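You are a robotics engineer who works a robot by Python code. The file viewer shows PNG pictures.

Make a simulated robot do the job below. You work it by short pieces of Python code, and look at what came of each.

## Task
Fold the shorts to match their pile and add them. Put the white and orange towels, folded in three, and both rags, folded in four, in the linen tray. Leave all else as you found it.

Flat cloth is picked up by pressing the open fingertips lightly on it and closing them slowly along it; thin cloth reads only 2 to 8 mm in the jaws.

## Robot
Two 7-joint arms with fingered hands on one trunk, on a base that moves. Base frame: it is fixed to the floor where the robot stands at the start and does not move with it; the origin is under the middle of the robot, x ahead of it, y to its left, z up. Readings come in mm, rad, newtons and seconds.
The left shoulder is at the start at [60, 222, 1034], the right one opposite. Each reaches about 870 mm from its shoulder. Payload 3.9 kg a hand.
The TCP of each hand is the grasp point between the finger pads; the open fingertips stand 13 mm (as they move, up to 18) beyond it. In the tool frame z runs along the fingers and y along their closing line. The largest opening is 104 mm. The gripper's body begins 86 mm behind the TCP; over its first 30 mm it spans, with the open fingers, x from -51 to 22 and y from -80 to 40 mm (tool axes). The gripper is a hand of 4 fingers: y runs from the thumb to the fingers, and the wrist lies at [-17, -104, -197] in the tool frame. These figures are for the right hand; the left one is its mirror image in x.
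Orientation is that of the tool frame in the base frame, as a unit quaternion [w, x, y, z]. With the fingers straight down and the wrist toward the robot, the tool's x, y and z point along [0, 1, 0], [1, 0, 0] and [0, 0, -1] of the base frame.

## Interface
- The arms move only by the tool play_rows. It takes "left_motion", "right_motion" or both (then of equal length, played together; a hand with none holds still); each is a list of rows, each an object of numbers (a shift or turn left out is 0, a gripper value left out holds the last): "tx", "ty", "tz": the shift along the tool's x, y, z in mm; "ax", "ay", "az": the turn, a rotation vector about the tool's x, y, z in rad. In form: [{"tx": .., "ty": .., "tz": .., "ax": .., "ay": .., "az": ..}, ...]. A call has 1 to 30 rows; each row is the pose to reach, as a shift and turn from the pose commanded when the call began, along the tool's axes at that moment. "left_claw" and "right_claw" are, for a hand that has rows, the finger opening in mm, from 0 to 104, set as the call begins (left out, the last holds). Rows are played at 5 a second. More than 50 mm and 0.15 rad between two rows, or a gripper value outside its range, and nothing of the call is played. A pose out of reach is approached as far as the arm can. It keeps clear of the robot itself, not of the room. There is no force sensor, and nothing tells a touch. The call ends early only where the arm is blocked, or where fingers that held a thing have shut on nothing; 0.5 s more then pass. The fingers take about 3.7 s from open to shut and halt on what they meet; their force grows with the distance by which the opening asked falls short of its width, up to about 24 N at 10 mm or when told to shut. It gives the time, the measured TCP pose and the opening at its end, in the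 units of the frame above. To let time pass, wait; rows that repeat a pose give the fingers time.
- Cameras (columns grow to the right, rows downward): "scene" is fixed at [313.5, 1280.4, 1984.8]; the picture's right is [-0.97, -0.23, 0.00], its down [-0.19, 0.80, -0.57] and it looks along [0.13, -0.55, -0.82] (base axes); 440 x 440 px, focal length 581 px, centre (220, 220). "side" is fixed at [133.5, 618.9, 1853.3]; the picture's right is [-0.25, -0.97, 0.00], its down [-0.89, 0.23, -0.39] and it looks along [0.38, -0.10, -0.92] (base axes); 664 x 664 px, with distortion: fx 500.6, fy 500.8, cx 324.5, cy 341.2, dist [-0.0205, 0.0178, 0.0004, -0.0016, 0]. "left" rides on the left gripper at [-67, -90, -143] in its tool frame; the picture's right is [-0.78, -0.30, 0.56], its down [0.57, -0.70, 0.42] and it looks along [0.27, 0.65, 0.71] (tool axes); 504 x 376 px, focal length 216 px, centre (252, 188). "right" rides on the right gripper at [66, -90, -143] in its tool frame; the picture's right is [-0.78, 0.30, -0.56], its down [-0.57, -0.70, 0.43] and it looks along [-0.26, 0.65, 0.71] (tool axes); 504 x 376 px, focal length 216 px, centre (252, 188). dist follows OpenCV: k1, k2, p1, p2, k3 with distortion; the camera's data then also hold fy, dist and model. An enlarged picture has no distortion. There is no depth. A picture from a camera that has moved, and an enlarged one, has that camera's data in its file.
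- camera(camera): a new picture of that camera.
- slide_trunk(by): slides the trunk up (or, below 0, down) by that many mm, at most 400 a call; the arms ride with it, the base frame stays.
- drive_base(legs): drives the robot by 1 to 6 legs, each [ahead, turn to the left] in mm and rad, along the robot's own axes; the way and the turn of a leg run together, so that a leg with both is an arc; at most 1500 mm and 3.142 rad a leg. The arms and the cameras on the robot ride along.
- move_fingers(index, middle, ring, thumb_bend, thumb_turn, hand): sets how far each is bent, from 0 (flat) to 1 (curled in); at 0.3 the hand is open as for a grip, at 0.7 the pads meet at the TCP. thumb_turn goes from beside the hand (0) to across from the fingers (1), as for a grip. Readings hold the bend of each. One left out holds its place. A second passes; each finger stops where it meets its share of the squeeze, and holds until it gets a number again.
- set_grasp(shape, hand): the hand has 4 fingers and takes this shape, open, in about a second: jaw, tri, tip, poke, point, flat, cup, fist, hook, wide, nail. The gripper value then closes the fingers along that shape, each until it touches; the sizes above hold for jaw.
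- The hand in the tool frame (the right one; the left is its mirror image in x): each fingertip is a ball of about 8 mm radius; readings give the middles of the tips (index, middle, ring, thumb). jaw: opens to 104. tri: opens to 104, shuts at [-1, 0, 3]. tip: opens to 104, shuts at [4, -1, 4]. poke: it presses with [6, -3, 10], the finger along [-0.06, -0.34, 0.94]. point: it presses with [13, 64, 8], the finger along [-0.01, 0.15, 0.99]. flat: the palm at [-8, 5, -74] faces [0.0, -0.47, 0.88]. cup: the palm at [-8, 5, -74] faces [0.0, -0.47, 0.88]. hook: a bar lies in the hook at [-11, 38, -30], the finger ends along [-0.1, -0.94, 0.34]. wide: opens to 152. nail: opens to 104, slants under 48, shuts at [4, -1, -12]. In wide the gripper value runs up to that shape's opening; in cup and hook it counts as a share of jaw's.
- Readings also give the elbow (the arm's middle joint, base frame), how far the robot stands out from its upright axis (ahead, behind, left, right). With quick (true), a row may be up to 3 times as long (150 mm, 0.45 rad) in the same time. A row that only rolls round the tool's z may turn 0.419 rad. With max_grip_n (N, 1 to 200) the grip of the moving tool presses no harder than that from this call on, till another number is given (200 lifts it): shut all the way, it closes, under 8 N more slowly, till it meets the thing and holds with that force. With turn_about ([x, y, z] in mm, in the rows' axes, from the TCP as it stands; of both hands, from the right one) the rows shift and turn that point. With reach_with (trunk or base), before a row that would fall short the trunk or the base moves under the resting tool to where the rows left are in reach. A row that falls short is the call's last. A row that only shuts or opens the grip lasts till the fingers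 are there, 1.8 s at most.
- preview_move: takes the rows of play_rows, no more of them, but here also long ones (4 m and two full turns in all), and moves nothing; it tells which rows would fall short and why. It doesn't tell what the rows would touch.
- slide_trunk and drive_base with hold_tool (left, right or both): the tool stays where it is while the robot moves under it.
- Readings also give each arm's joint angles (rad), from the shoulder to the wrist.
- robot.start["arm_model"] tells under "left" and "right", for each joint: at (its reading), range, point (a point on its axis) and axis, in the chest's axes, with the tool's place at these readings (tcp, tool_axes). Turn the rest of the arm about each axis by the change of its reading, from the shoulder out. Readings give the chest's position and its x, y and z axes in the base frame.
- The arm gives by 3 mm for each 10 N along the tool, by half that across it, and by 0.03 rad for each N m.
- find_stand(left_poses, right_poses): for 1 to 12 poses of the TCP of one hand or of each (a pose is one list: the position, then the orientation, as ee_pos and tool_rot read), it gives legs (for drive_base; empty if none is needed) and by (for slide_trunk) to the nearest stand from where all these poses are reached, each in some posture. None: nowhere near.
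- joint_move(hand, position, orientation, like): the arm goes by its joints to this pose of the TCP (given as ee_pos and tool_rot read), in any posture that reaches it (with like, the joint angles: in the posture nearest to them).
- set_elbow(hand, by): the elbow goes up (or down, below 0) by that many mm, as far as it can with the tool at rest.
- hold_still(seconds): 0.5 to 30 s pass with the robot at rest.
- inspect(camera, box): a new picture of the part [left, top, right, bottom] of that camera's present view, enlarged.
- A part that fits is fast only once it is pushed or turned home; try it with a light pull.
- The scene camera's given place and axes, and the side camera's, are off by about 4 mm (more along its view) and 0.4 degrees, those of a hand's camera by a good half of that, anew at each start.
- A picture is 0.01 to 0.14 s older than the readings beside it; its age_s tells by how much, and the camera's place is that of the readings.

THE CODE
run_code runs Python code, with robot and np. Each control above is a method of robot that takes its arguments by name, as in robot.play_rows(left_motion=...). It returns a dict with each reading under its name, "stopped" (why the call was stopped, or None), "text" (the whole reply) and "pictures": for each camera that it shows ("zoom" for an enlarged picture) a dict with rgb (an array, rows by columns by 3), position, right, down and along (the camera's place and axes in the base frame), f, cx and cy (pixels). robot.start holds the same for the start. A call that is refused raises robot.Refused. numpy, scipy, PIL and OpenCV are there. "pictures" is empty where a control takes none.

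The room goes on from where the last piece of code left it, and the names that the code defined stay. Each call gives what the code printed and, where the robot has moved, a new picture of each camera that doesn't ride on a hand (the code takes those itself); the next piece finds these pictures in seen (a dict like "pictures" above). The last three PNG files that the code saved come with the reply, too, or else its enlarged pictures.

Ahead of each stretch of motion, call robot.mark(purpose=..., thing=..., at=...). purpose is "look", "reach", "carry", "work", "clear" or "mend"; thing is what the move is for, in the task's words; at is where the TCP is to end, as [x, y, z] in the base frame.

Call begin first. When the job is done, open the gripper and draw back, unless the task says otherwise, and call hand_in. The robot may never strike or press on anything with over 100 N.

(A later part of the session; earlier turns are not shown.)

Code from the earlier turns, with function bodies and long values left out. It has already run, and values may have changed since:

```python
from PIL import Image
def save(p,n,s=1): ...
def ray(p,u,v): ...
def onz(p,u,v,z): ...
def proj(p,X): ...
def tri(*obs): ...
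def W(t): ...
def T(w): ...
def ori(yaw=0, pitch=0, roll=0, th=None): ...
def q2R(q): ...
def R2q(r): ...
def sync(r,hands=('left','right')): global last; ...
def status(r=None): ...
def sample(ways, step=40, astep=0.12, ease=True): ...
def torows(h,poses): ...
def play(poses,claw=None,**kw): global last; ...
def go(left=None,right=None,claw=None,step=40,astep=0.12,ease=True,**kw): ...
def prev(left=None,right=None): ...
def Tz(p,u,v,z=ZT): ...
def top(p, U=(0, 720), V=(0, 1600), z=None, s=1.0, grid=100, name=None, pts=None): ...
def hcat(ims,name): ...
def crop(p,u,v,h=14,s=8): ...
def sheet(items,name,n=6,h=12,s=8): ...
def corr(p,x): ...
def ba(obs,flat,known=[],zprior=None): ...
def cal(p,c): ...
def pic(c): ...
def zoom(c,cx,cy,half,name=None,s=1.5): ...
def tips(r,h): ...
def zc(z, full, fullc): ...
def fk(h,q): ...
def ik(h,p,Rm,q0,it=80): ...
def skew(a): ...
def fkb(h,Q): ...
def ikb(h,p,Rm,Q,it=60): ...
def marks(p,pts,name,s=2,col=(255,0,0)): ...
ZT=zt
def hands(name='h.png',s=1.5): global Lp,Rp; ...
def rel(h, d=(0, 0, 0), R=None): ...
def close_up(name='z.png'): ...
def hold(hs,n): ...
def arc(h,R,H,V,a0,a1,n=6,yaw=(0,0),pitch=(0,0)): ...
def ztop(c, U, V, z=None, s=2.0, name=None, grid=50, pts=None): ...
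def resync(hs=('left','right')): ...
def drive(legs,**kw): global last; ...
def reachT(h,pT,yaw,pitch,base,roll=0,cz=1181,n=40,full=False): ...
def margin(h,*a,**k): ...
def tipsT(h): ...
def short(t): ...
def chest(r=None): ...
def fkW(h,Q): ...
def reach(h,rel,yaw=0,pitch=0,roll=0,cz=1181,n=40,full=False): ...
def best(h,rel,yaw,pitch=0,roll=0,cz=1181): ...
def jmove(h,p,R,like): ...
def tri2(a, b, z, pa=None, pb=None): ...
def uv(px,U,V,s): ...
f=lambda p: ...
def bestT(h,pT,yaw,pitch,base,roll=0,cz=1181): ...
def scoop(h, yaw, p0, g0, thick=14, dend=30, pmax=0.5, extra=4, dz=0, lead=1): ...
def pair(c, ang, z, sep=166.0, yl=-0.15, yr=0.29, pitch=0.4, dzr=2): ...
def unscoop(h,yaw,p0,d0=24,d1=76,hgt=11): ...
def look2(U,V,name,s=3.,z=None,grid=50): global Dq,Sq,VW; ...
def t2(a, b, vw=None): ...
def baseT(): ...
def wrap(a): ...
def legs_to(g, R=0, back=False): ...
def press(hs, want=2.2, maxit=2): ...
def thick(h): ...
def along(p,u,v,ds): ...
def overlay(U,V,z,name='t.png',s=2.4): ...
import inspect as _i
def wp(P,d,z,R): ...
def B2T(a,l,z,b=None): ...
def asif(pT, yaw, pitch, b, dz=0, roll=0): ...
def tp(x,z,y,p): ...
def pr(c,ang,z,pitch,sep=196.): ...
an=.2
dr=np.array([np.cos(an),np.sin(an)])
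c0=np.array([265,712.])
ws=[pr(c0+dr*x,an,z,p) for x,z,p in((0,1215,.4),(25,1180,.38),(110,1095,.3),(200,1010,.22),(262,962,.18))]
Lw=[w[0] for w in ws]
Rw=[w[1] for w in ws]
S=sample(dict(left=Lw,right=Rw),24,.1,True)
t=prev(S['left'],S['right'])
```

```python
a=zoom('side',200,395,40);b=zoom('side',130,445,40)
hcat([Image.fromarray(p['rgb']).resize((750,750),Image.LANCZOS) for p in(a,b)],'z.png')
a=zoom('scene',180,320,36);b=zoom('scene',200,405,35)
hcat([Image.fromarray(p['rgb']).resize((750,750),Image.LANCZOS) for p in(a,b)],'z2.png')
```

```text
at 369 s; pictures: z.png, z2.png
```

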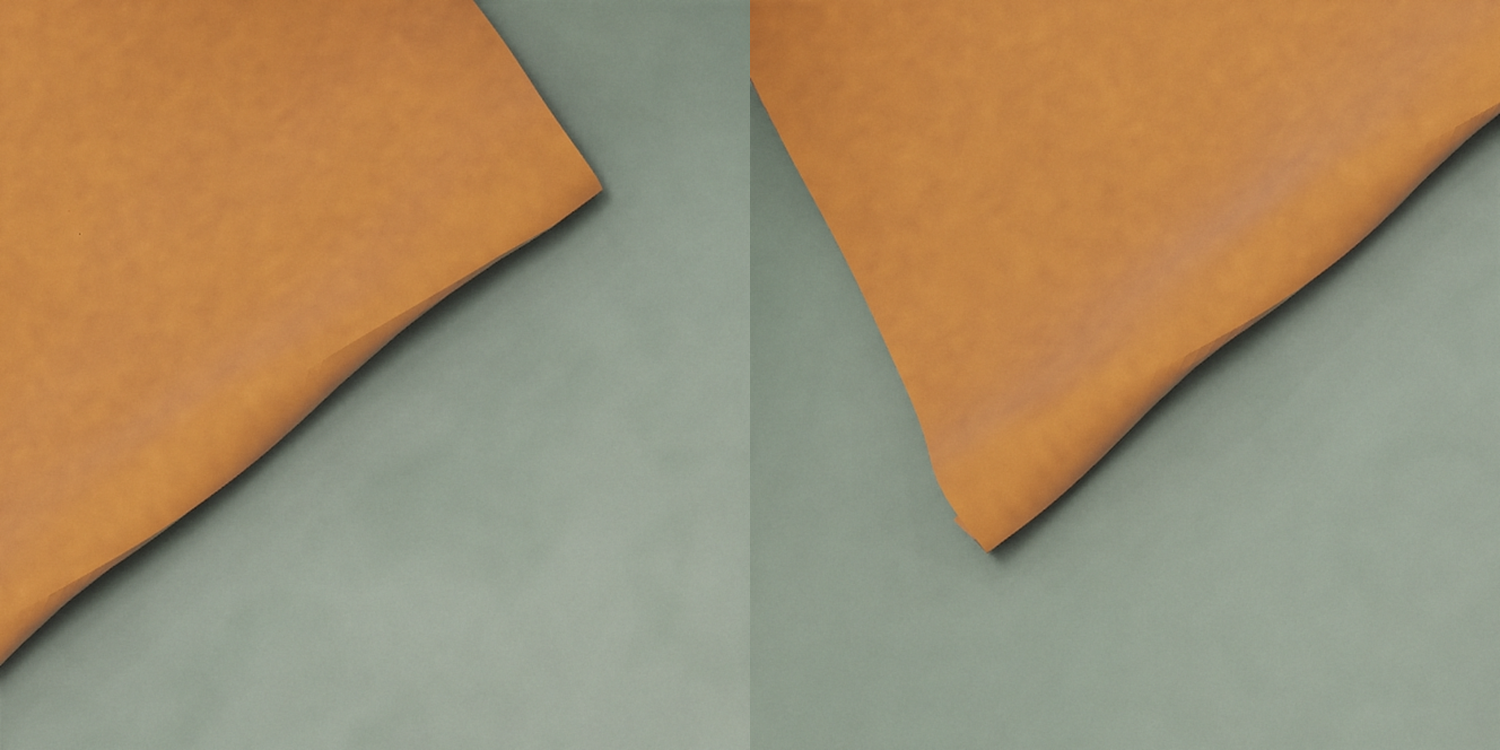

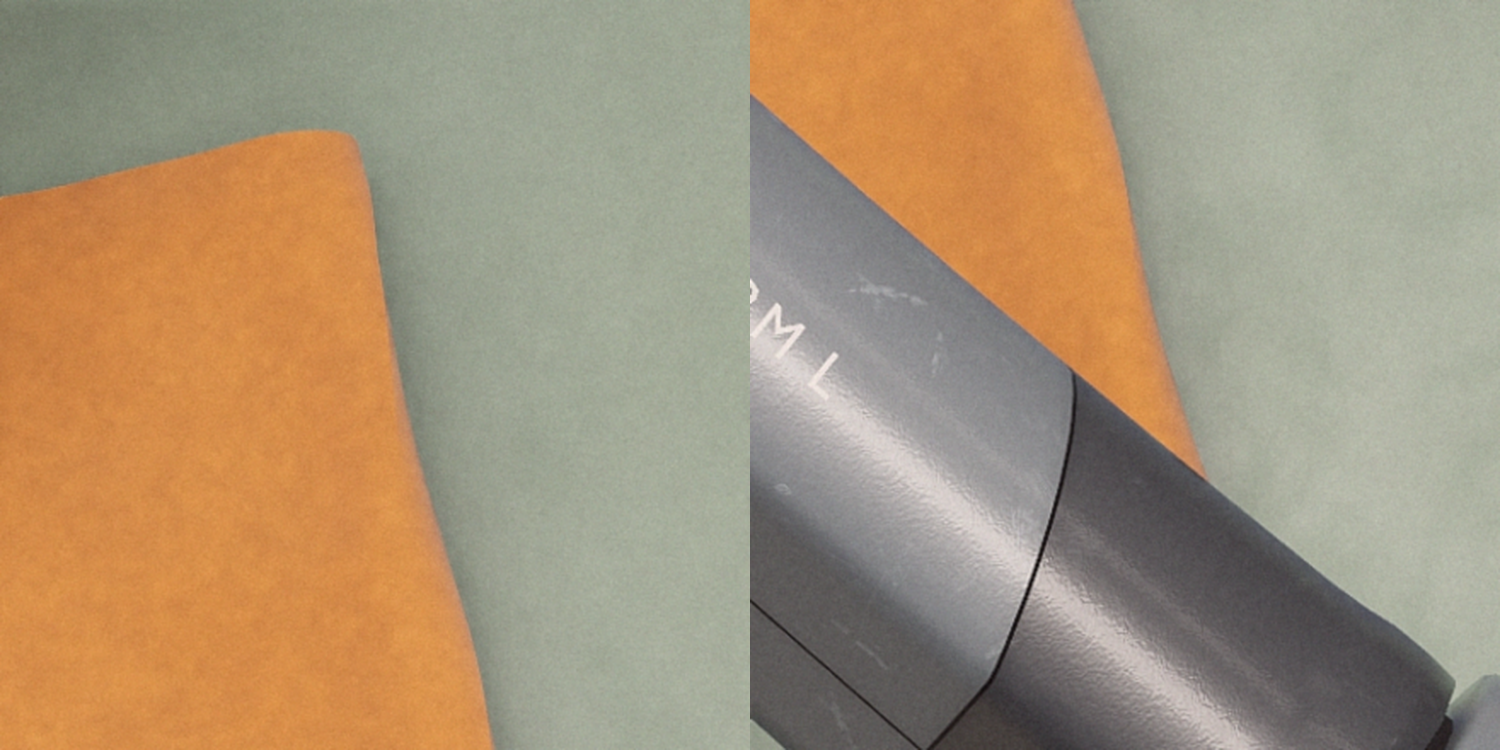

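```python
ws=[pr(c0+dr*x,an,z,p) for x,z,p in((170,1075,.25),(50,1200,.33),(-25,1262,.36))]
Lw=[w[0] for w in ws];Rw=[w[1] for w in ws]
S=sample(dict(left=Lw,right=Rw),28,.1,True);t=prev(S['left'],S['right']);print(len(S['right']),short(t))
if t.startswith('every'):
    robot.mark(purpose='mend',thing='orange towel',at=[float(a) for a in Rw[-1][0]])
    play(S);status();print(thick('left'),thick('right'))
    look2((100,380),(540,900),'l.png',2.1,ZT+50)
```

```text
17 every row is in reach
left T [ 221.3  802.6 1261.5] err [ 0.3 -0.4 -0.5] rot err 0.001 gap 0.0 elb [   4. 1089. 1170.] q [ 1.09  1.   -0.27  2.49  1.09 -1.8   1.05]
right T [ 259.8  611.4 1263.2] err [-0.3  0.4 -0.8] rot err 0.010 gap 0.0 elb [ 163.  266. 1213.] q [ 1.23  1.11 -0.42  2.5   1.09 -1.88  1.27]
base [-209.  625.] 0.2 chest z 1182.1 t 372.6 stopped None
[-0.8  3.1] [1.3 3.1]
at 374 s; pictures: scene, side, l.png
```

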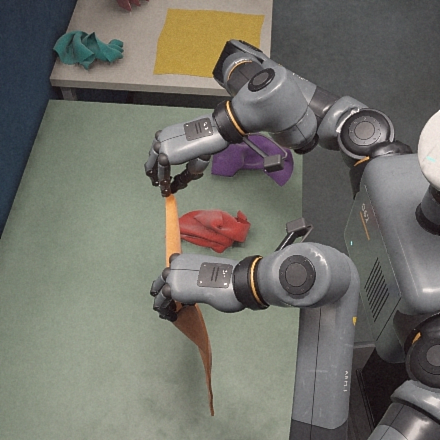

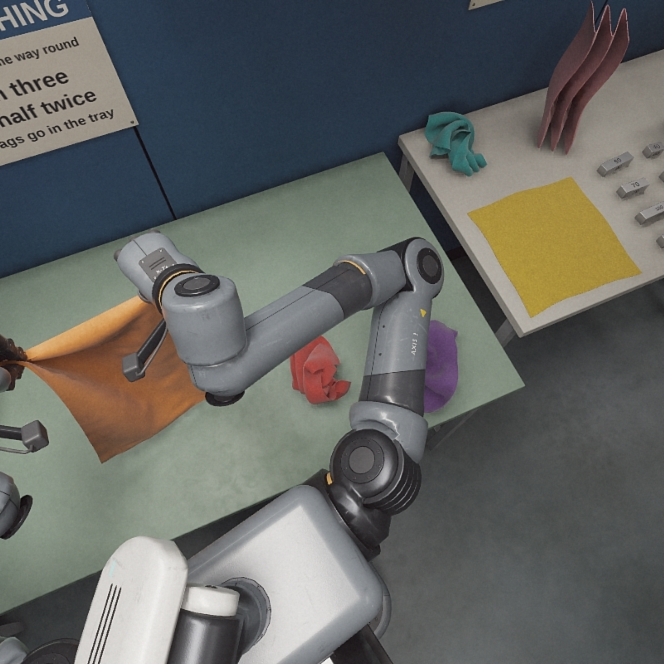

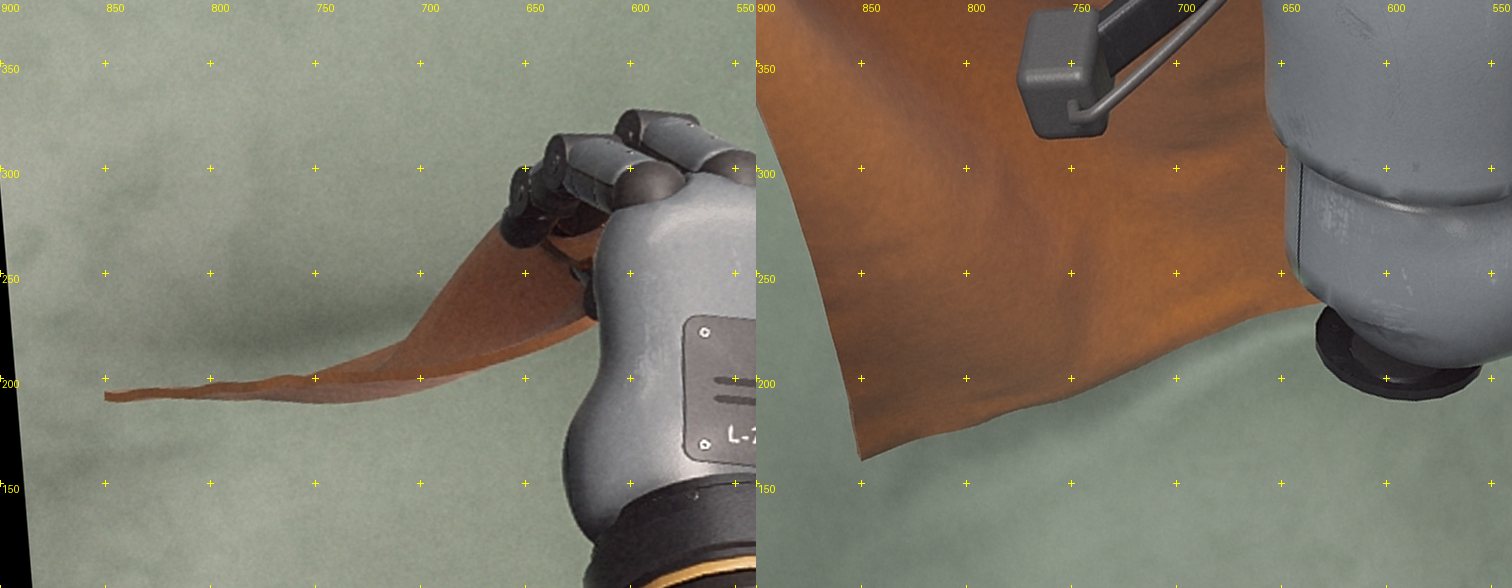

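```python
look2((100,380),(540,900),'l.png',2.1,ZT+50);hands()
```

```text
at 378 s; pictures: l.png, h.png
```

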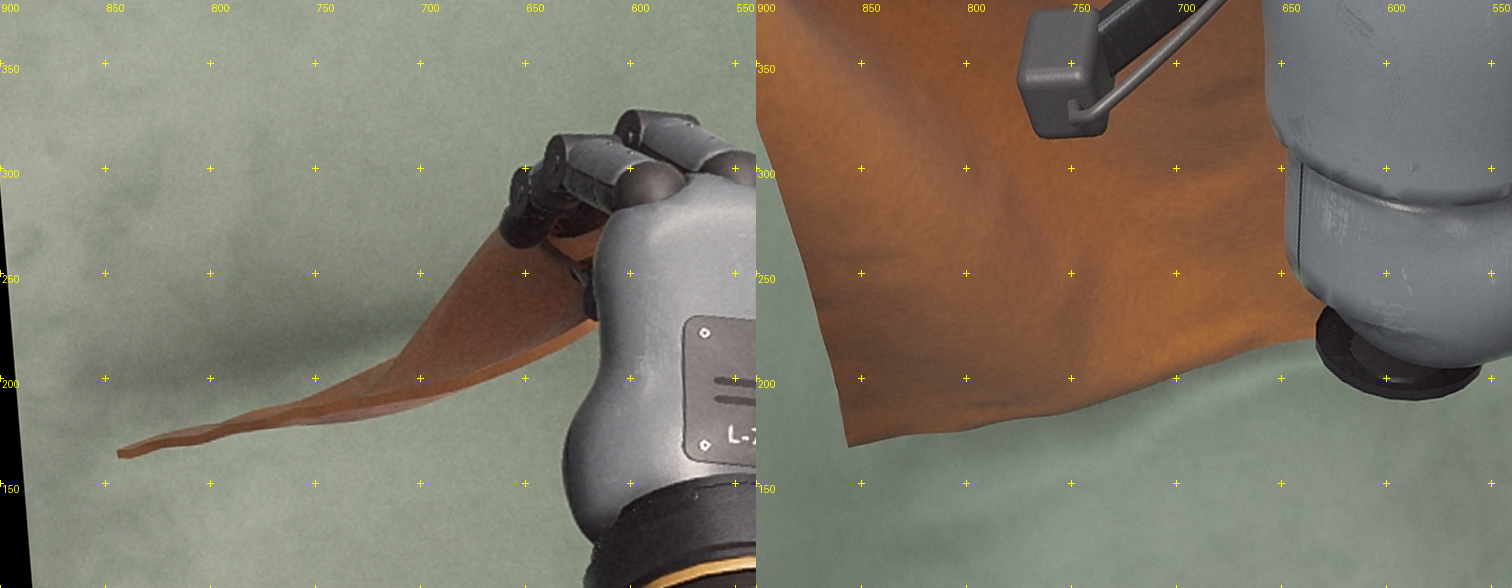

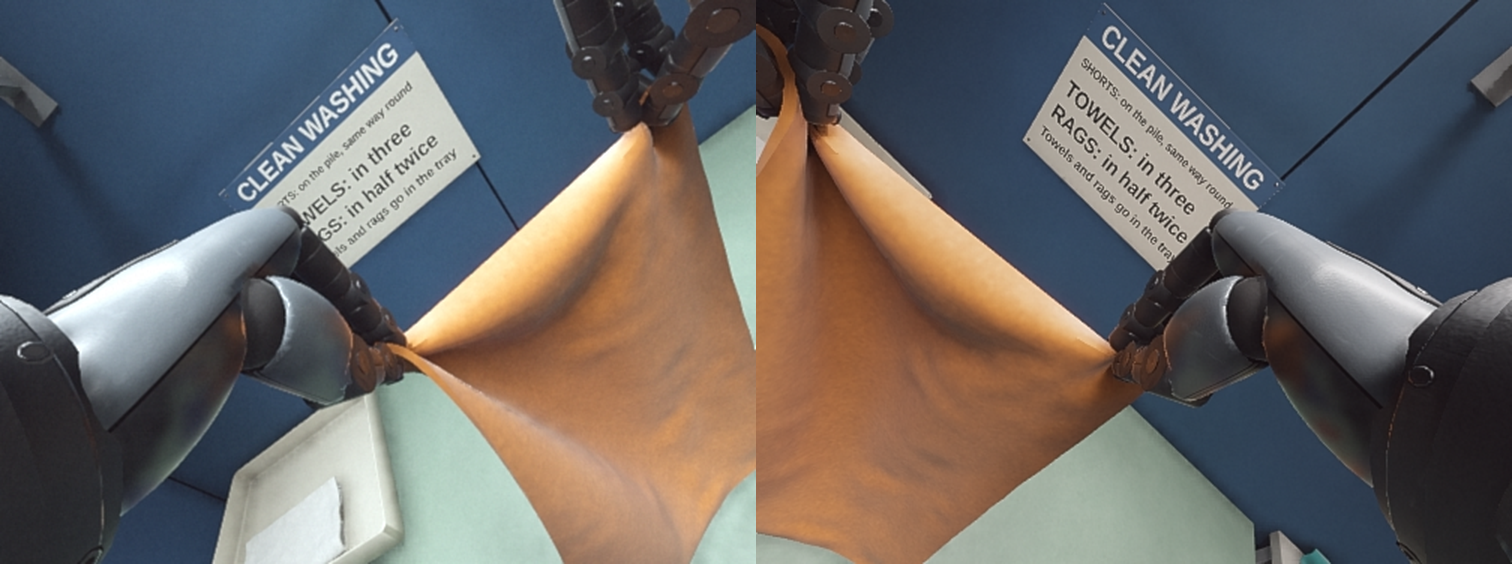

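```python
a=zoom('left',470,335,40);b=zoom('right',50,340,36)
hcat([Image.fromarray(p['rgb']).resize((756,564),Image.LANCZOS) for p in(a,b)],'z.png')
zoom('side',160,420,62,'z2.png',1.5)
```

```text
at 378 s; pictures: z.png, z2.png
```

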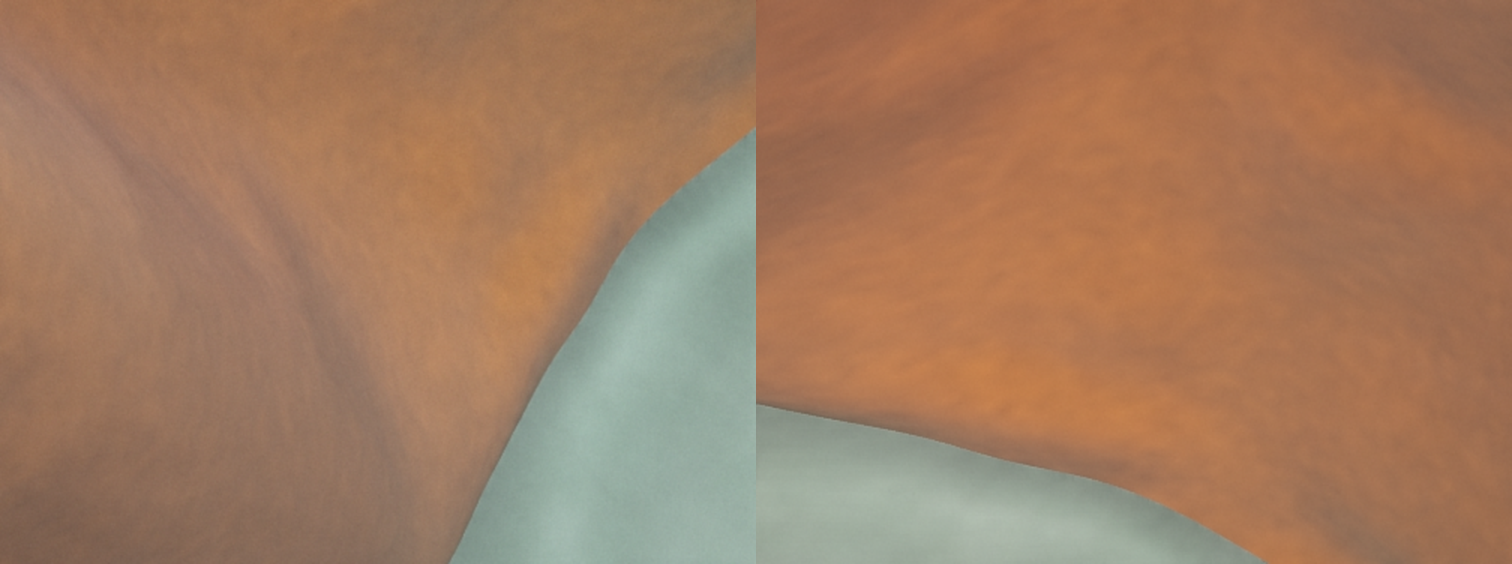

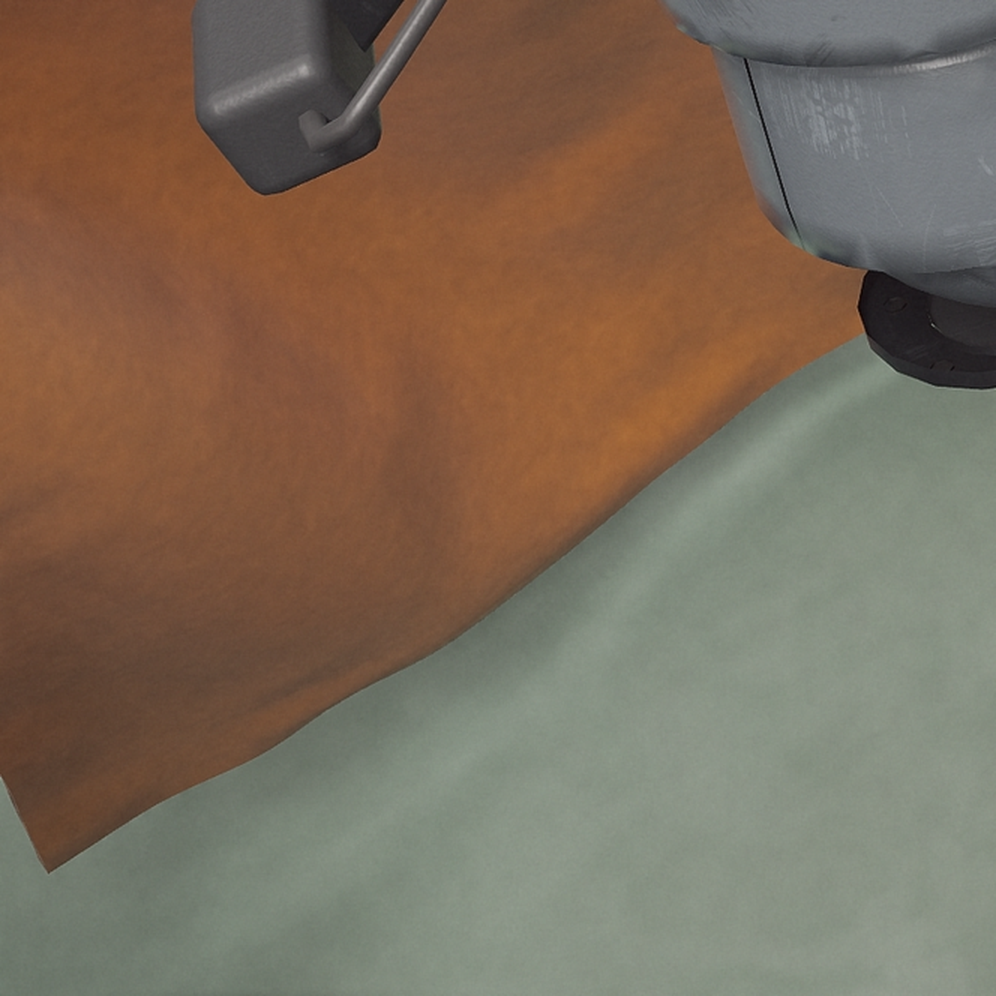

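```python
ws=[pr(c0+dr*x,an,z,p) for x,z,p in((12,1216,.36),(68,1186,.34),(135,1130,.3))]
Lw=[w[0] for w in ws];Rw=[w[1] for w in ws]
robot.mark(purpose='work',thing='orange towel',at=[float(a) for a in W([430,645,860])])
go(left=Lw,right=Rw,step=22);status();print(thick('left'),thick('right'))
look2((180,460),(540,920),'l.png',2.0,ZT+4)
```

```text
left T [ 377.9  834.3 1129.1] err [ 0.1 -0.5 -0.9] rot err 0.002 gap 0.0 elb [   3. 1076. 1109.] q [ 0.92  0.9  -0.6   2.1   0.73 -1.36  0.83]
right T [ 416.8  643.  1132. ] err [-0.   0.2  0. ] rot err 0.004 gap 0.0 elb [ 167.  277. 1153.] q [ 1.06  1.02 -0.78  2.13  0.69 -1.44  1.12]
base [-209.  625.] 0.2 chest z 1181.1 t 380.6 stopped None
[-0.8  3.1] [0.7 3.1]
at 381 s; pictures: scene, side, l.png
```

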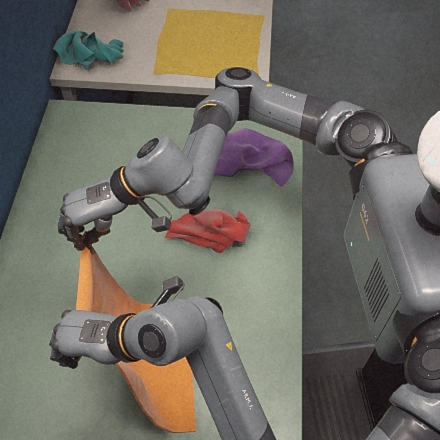

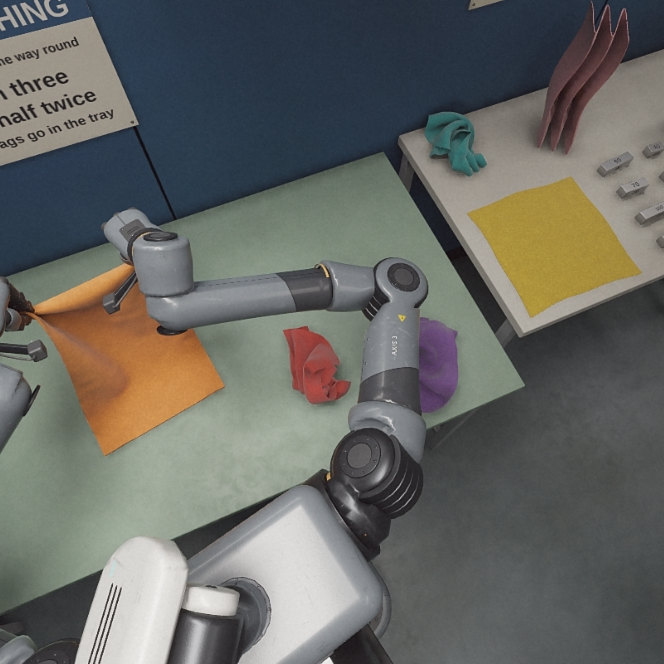

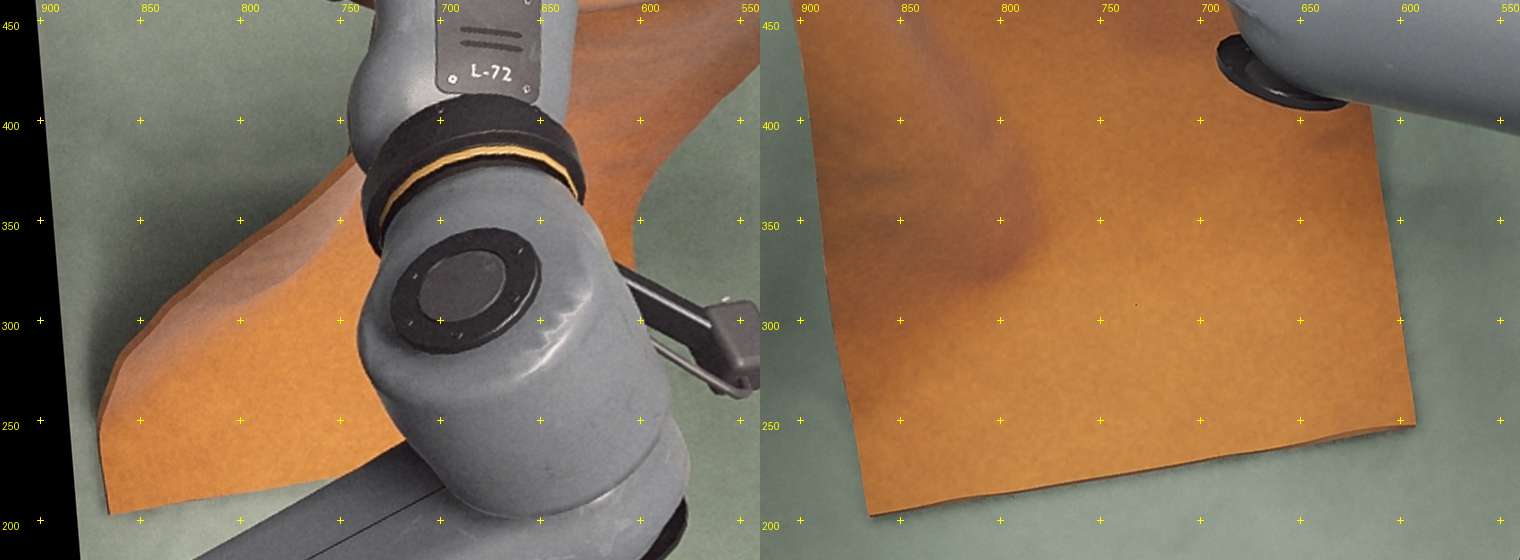

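```python
an=.16;dr=np.array([np.cos(an),np.sin(an)]);nr=np.array([-dr[1],dr[0]]);E0=np.array([225,729.])
def ps(s,h,p,off=-4): return pr(E0+dr*s+nr*off,an,ZT+h,p)
ws=[ps(232,215,.25,-9),ps(280,128,.2),ps(268,108,.22),ps(222,78,.3),ps(180,38,.4)]
Lw=[w[0] for w in ws];Rw=[w[1] for w in ws]
S=sample(dict(left=Lw,right=Rw),22,.1,True);t=prev(S['left'],S['right']);print(len(S['right']),short(t))
if t.startswith('every'):
    play(S);status();print(thick('left'),thick('right'))
    hands();look2((180,560),(560,960),'l.png',1.9,ZT+6);overlay((180,560),(560,960),ZT+8,'t.png',1.9)
```

```text
18 every row is in reach
left T [387.1 850.1 859.8] err [-0.6 -0.5 -0.5] rot err 0.005 gap 0.0 elb [ -93. 1046.  981.] q [ 0.39  0.73 -0.78  1.84  0.07 -0.72  0.85]
right T [419.8 656.6 862.4] err [ 0.9 -0.3  0.1] rot err 0.004 gap 0.0 elb [ 114.  283. 1026.] q [ 0.64  0.82 -1.13  1.85 -0.14 -1.05  1.46]
base [-209.  625.] 0.2 chest z 1182.3 t 385.2 stopped None
[-0.8  3.1] [0.7 3.1]
at 385 s; pictures: scene, side, h.png, l.png, t.png
```

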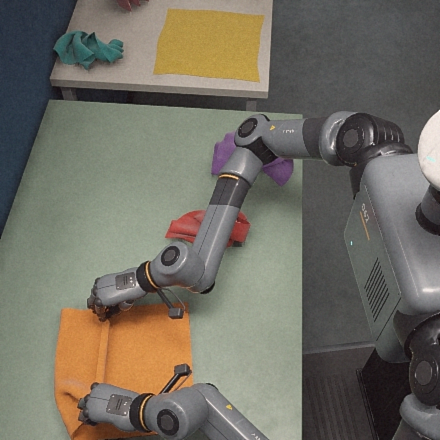

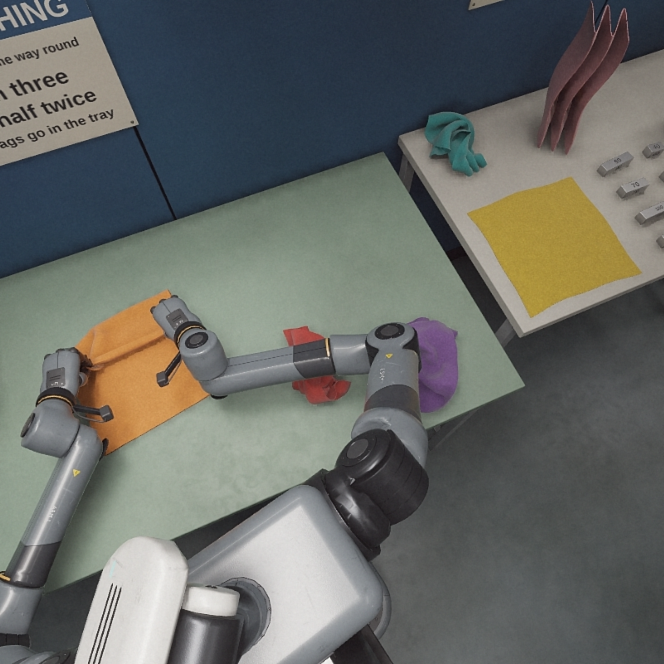

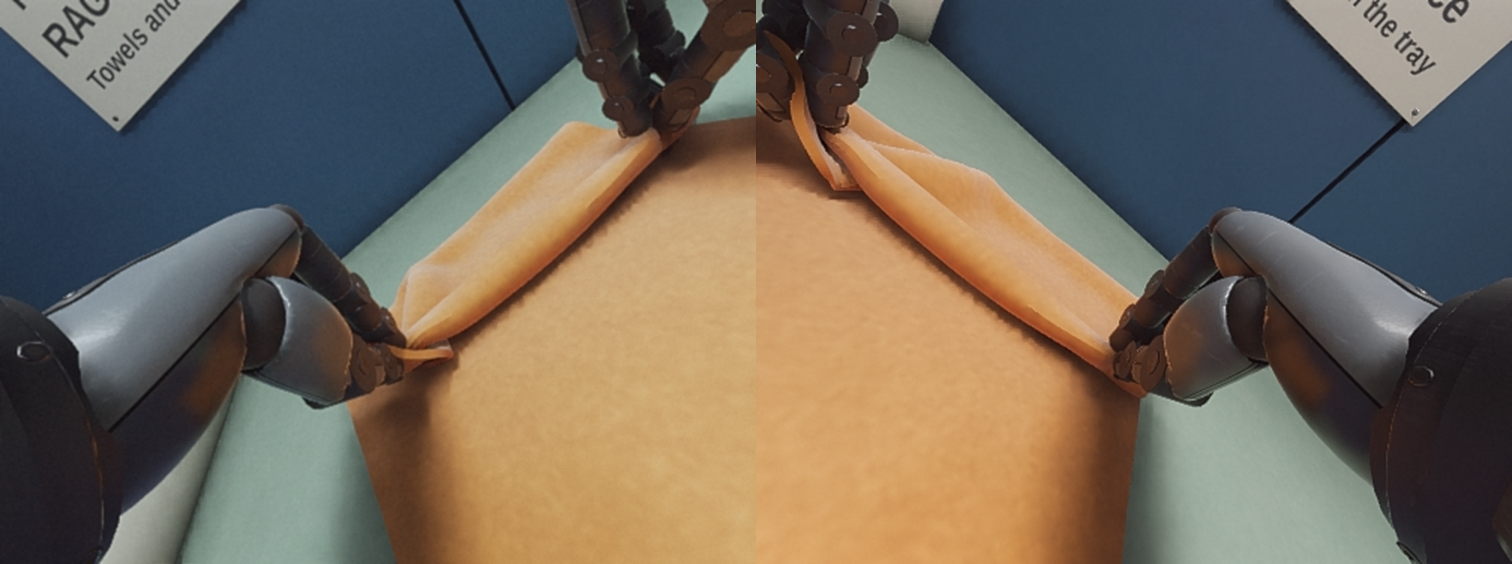

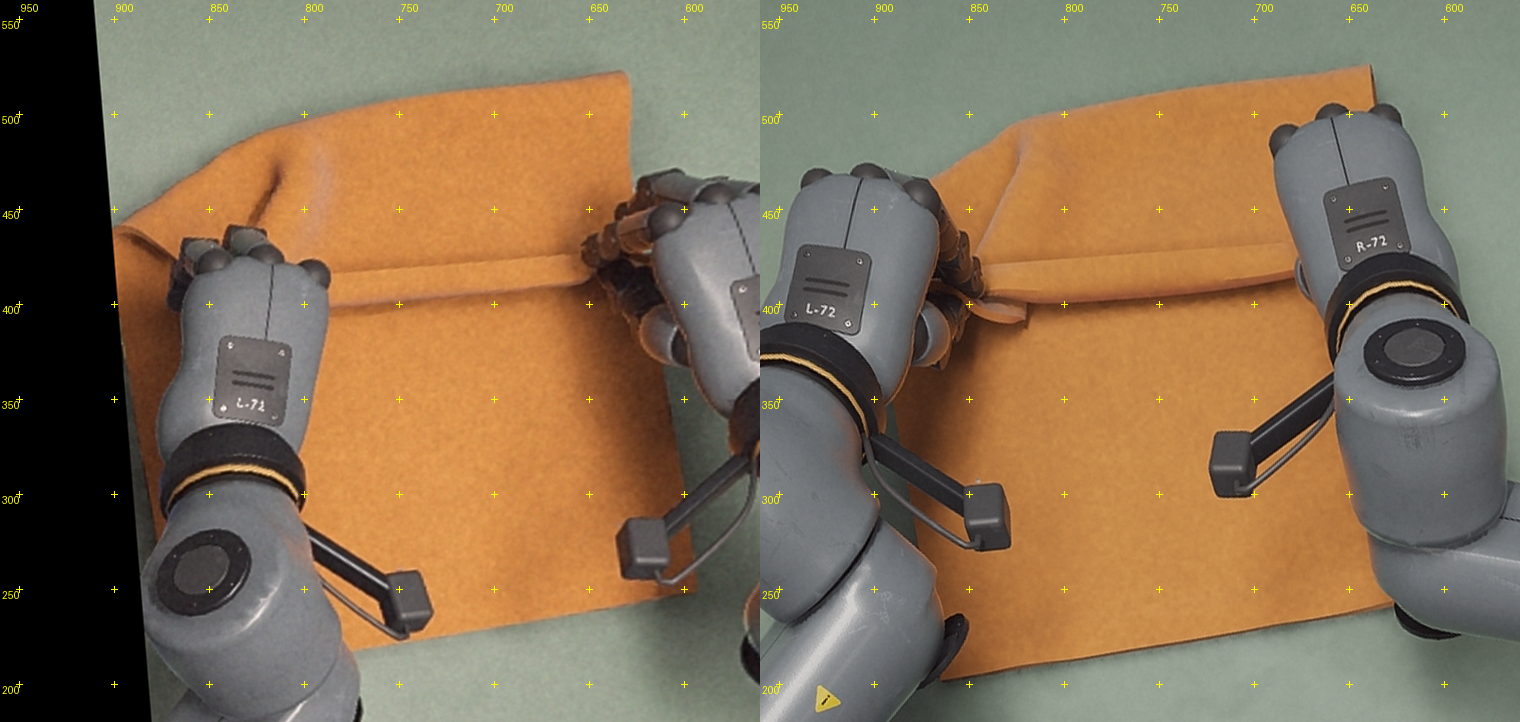

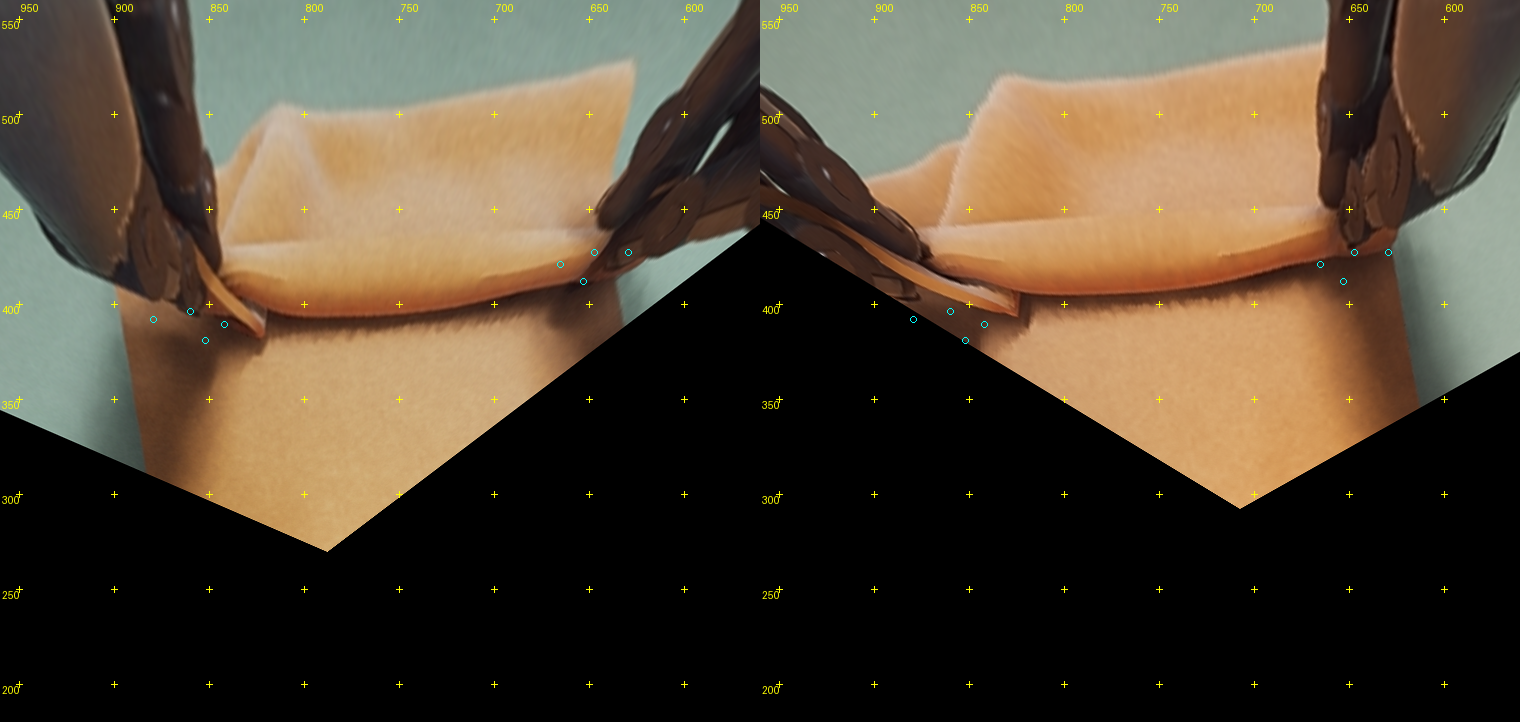

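```python
robot.mark(purpose='mend',thing='orange towel',at=[float(a) for a in ps(380,25,.1)[0][0]])
b0=baseT();b1=np.array([b0[0]+72*np.cos(b0[2]),b0[1]+72*np.sin(b0[2]),b0[2]])
wend=ps(380,22,.1)
for h,w in zip(('left','right'),wend):
    print(h,bestT(h,T(w[0]),an+(-.3 if h=='left' else .08),.1,b1))
print(bestT('left',[590,895,833],.16,-.05,b1),bestT('left',[230,845,833],.16,.05,b1),bestT('right',[268,620,835],.16,.05,b1))
ws=[ps(205,85,.32),ps(240,112,.25)]
go(left=[w[0] for w in ws],right=[w[1] for w in ws],step=25)
drive([[72,0]]);status();print(thick('left'),thick('right'))
```

```text
left (array([ 0.93,  0.49, -0.89,  1.13,  0.7 , -0.82,  0.46]), array([ 124.,  996., 1047.]))
right (array([ 0.88,  0.45, -0.87,  1.19,  0.4 , -0.98,  0.86]), array([ 233.,  417., 1032.]))
(array([ 1.03,  0.36, -0.9 ,  0.9 ,  0.64, -0.99,  0.7 ]), array([ 149.,  956., 1061.])) (array([ 0.04,  0.92, -0.91,  2.44, -0.09, -1.36,  1.18]), array([-128., 1088.,  988.])) (array([-0.  ,  0.68, -0.94,  2.39, -0.24, -1.51,  1.13]), array([ 24., 278., 941.]))
left T [516.6 873.7 934. ] err [-0.6  4.8 -0.3] rot err 0.003 gap 0.0 elb [  60. 1065. 1044.] q [ 0.74  0.76 -0.8   1.72  0.53 -0.94  0.7 ]
right T [548.2 680.7 936.4] err [-0.1  5.5  0.1] rot err 0.006 gap 0.0 elb [ 231.  328. 1076.] q [ 0.9   0.8  -1.04  1.75  0.35 -1.12  1.21]
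base [-140.  634.] 0.199 chest z 1182.0 t 388.6 stopped None
[-0.8  3.1] [0.7 3.1]
at 389 s; pictures: scene, side
```

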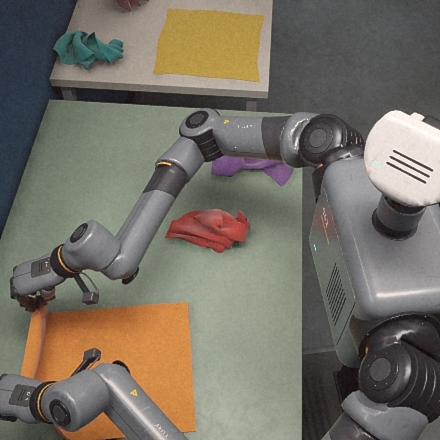

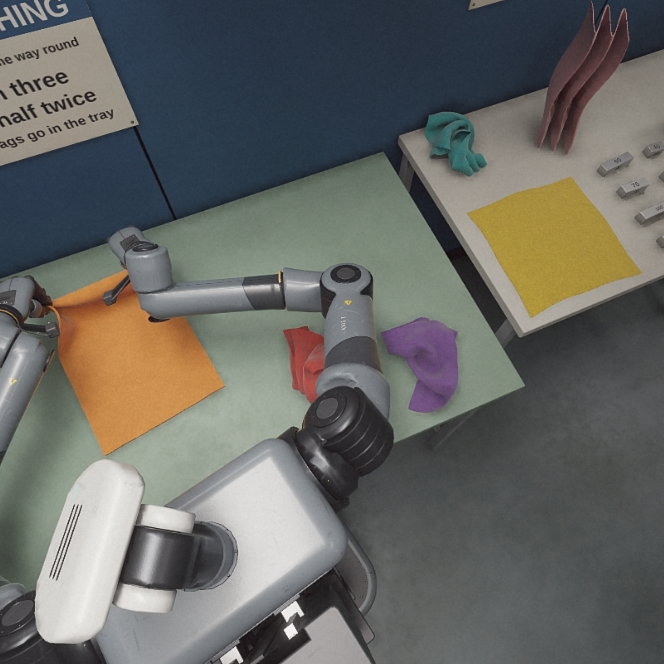

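```python
resync()
def ps2(sl,sr,h,p,off=-4): return ps(sl,h,p,off)[0],ps(sr,h,p,off)[1]
ws=[ps2(345,352,70,.12),ps2(376,386,24,-.05)]
go(left=[w[0] for w in ws],right=[w[1] for w in ws],step=22)
play(hold(['left'],7),dict(left=46));status()
hands();overlay((460,680),(760,990),ZT+6,'t.png',3.2);look2((170,670),(560,980),'l.png',1.7,ZT+4)
```

```text
left T [582.1 882.2 845.6] err [ 0.8  0.6 -0.7] rot err 0.005 gap 46.0 elb [ 146.  974. 1073.] q [ 1.05  0.44 -0.93  0.98  0.87 -0.94  0.37]
right T [622.9 689.7 848. ] err [ 0.6 -0.  -0.3] rot err 0.002 gap 0.0 elb [ 259.  435. 1085.] q [ 1.1   0.47 -1.1   1.02  0.77 -0.98  0.83]
base [-140.  634.] 0.199 chest z 1182.1 t 393.5 stopped None
at 394 s; pictures: scene, side, h.png, t.png, l.png
```

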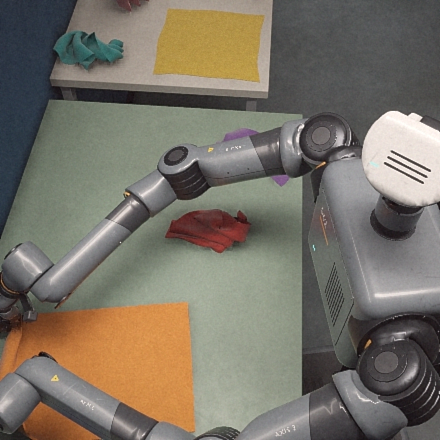

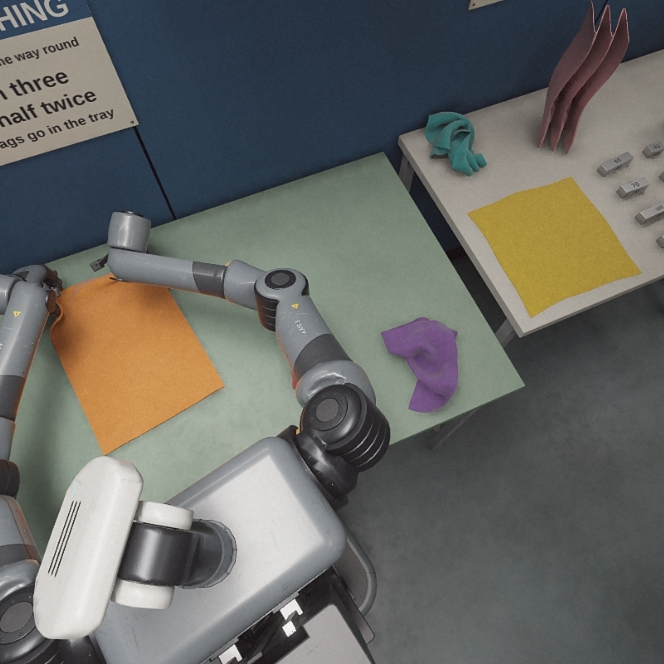

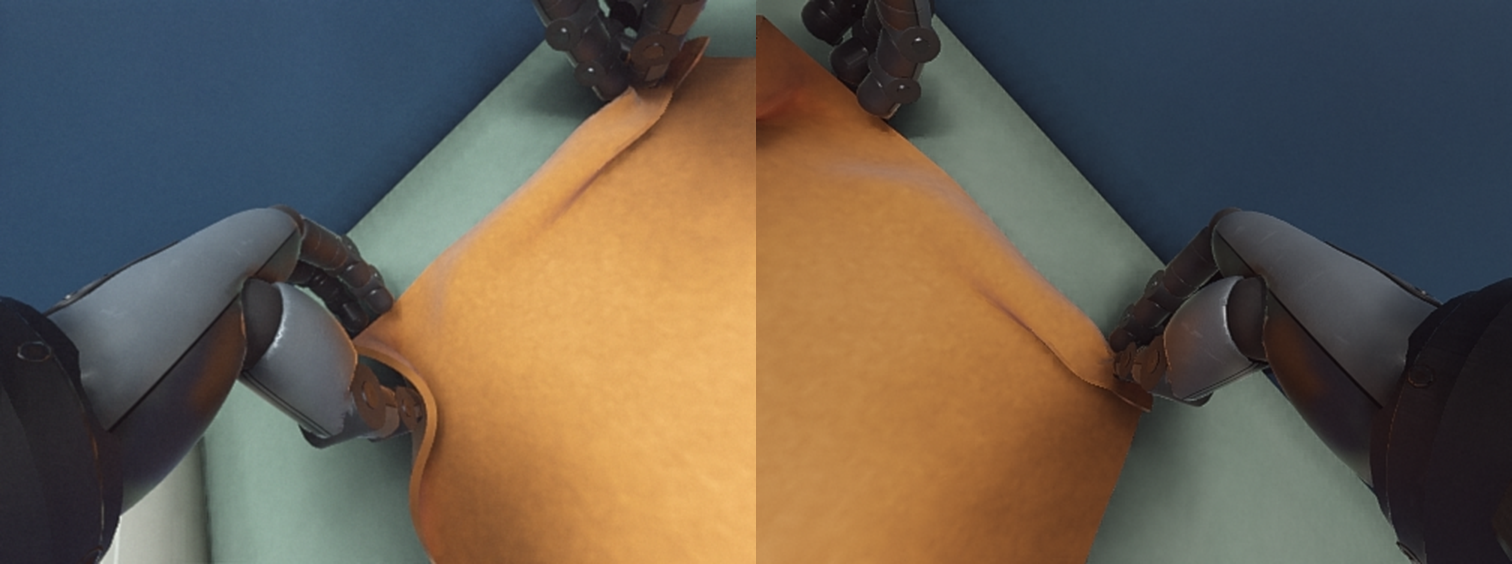

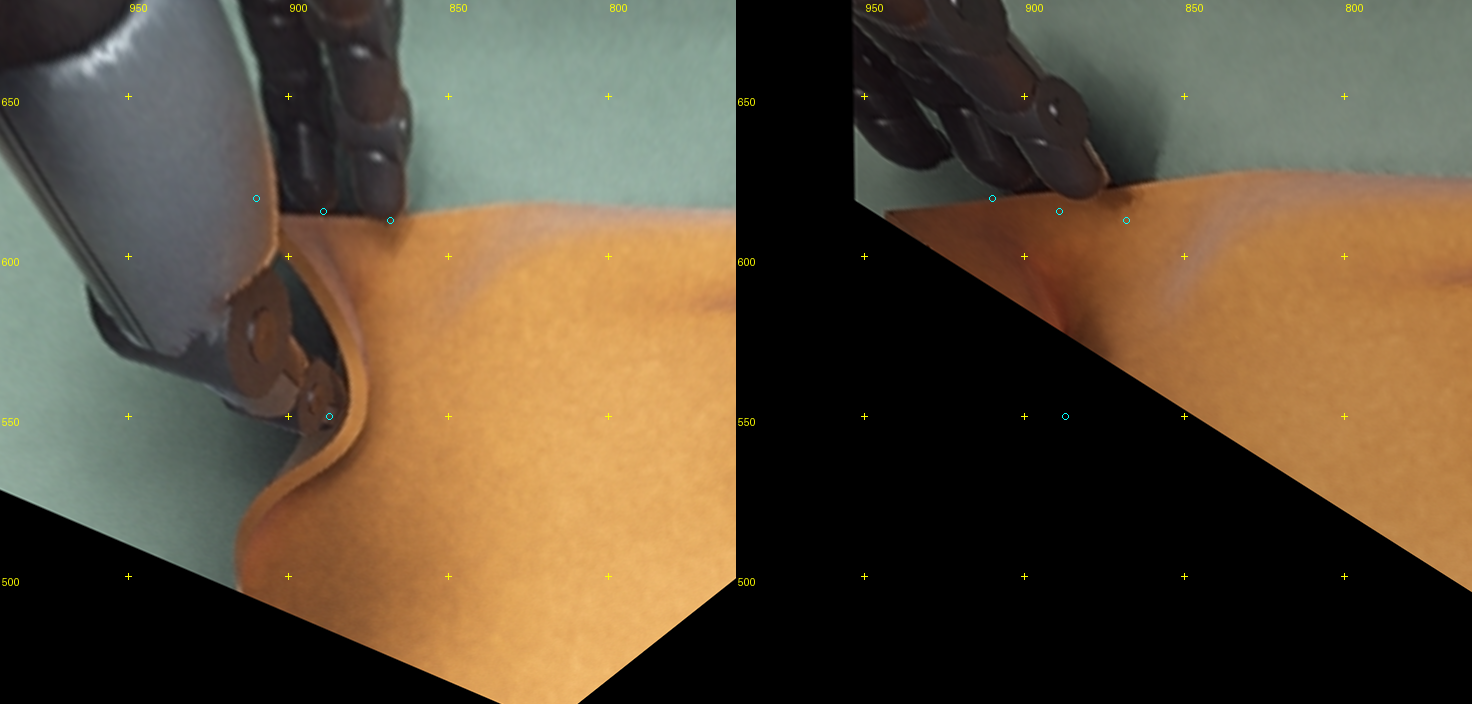

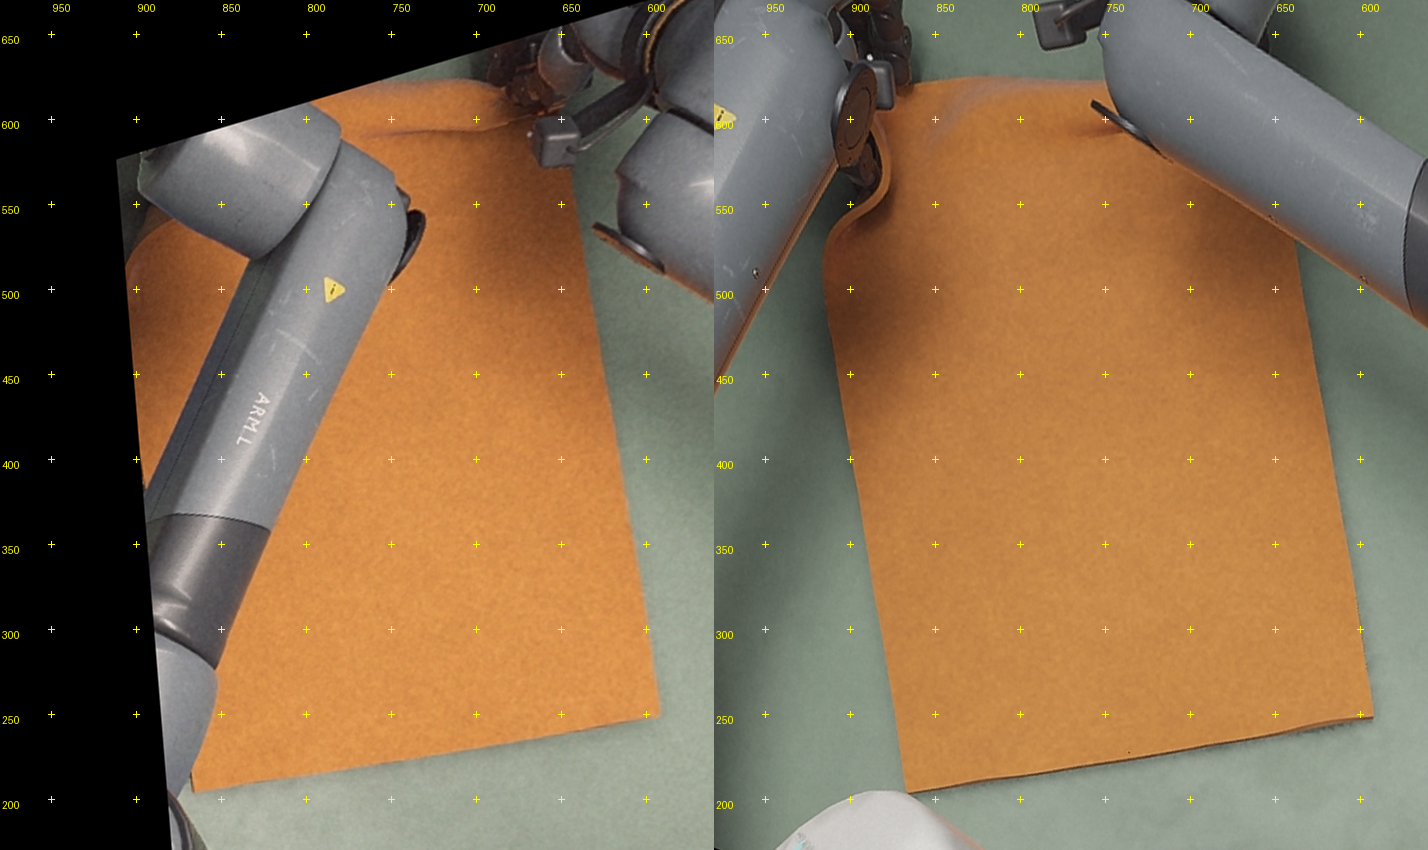

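```python
RL=ori(.1,-.05)
go(left=[(W([588,925,852]),ori(-.1,-.05)),(W([592,935,880]),ori(0,-.05)),(W([597,905,876]),RL)],step=25);status()
hands();overlay((480,680),(760,990),ZT+5,'t.png',3.2)
```

```text
left T [597.7 905.  875.5] err [ 0.7  0.1 -0.5] rot err 0.005 gap 46.0 elb [ 155.  966. 1087.] q [ 1.1   0.42 -0.91  0.91  0.77 -1.02  0.6 ]
right T [622.  689.7 847.7] err [-0.3 -0.1 -0.6] rot err 0.002 gap 0.0 elb [ 259.  435. 1084.] q [ 1.09  0.47 -1.1   1.02  0.77 -0.98  0.83]
base [-140.  634.] 0.199 chest z 1182.1 t 395.2 stopped None
at 395 s; pictures: scene, side, h.png, t.png
```

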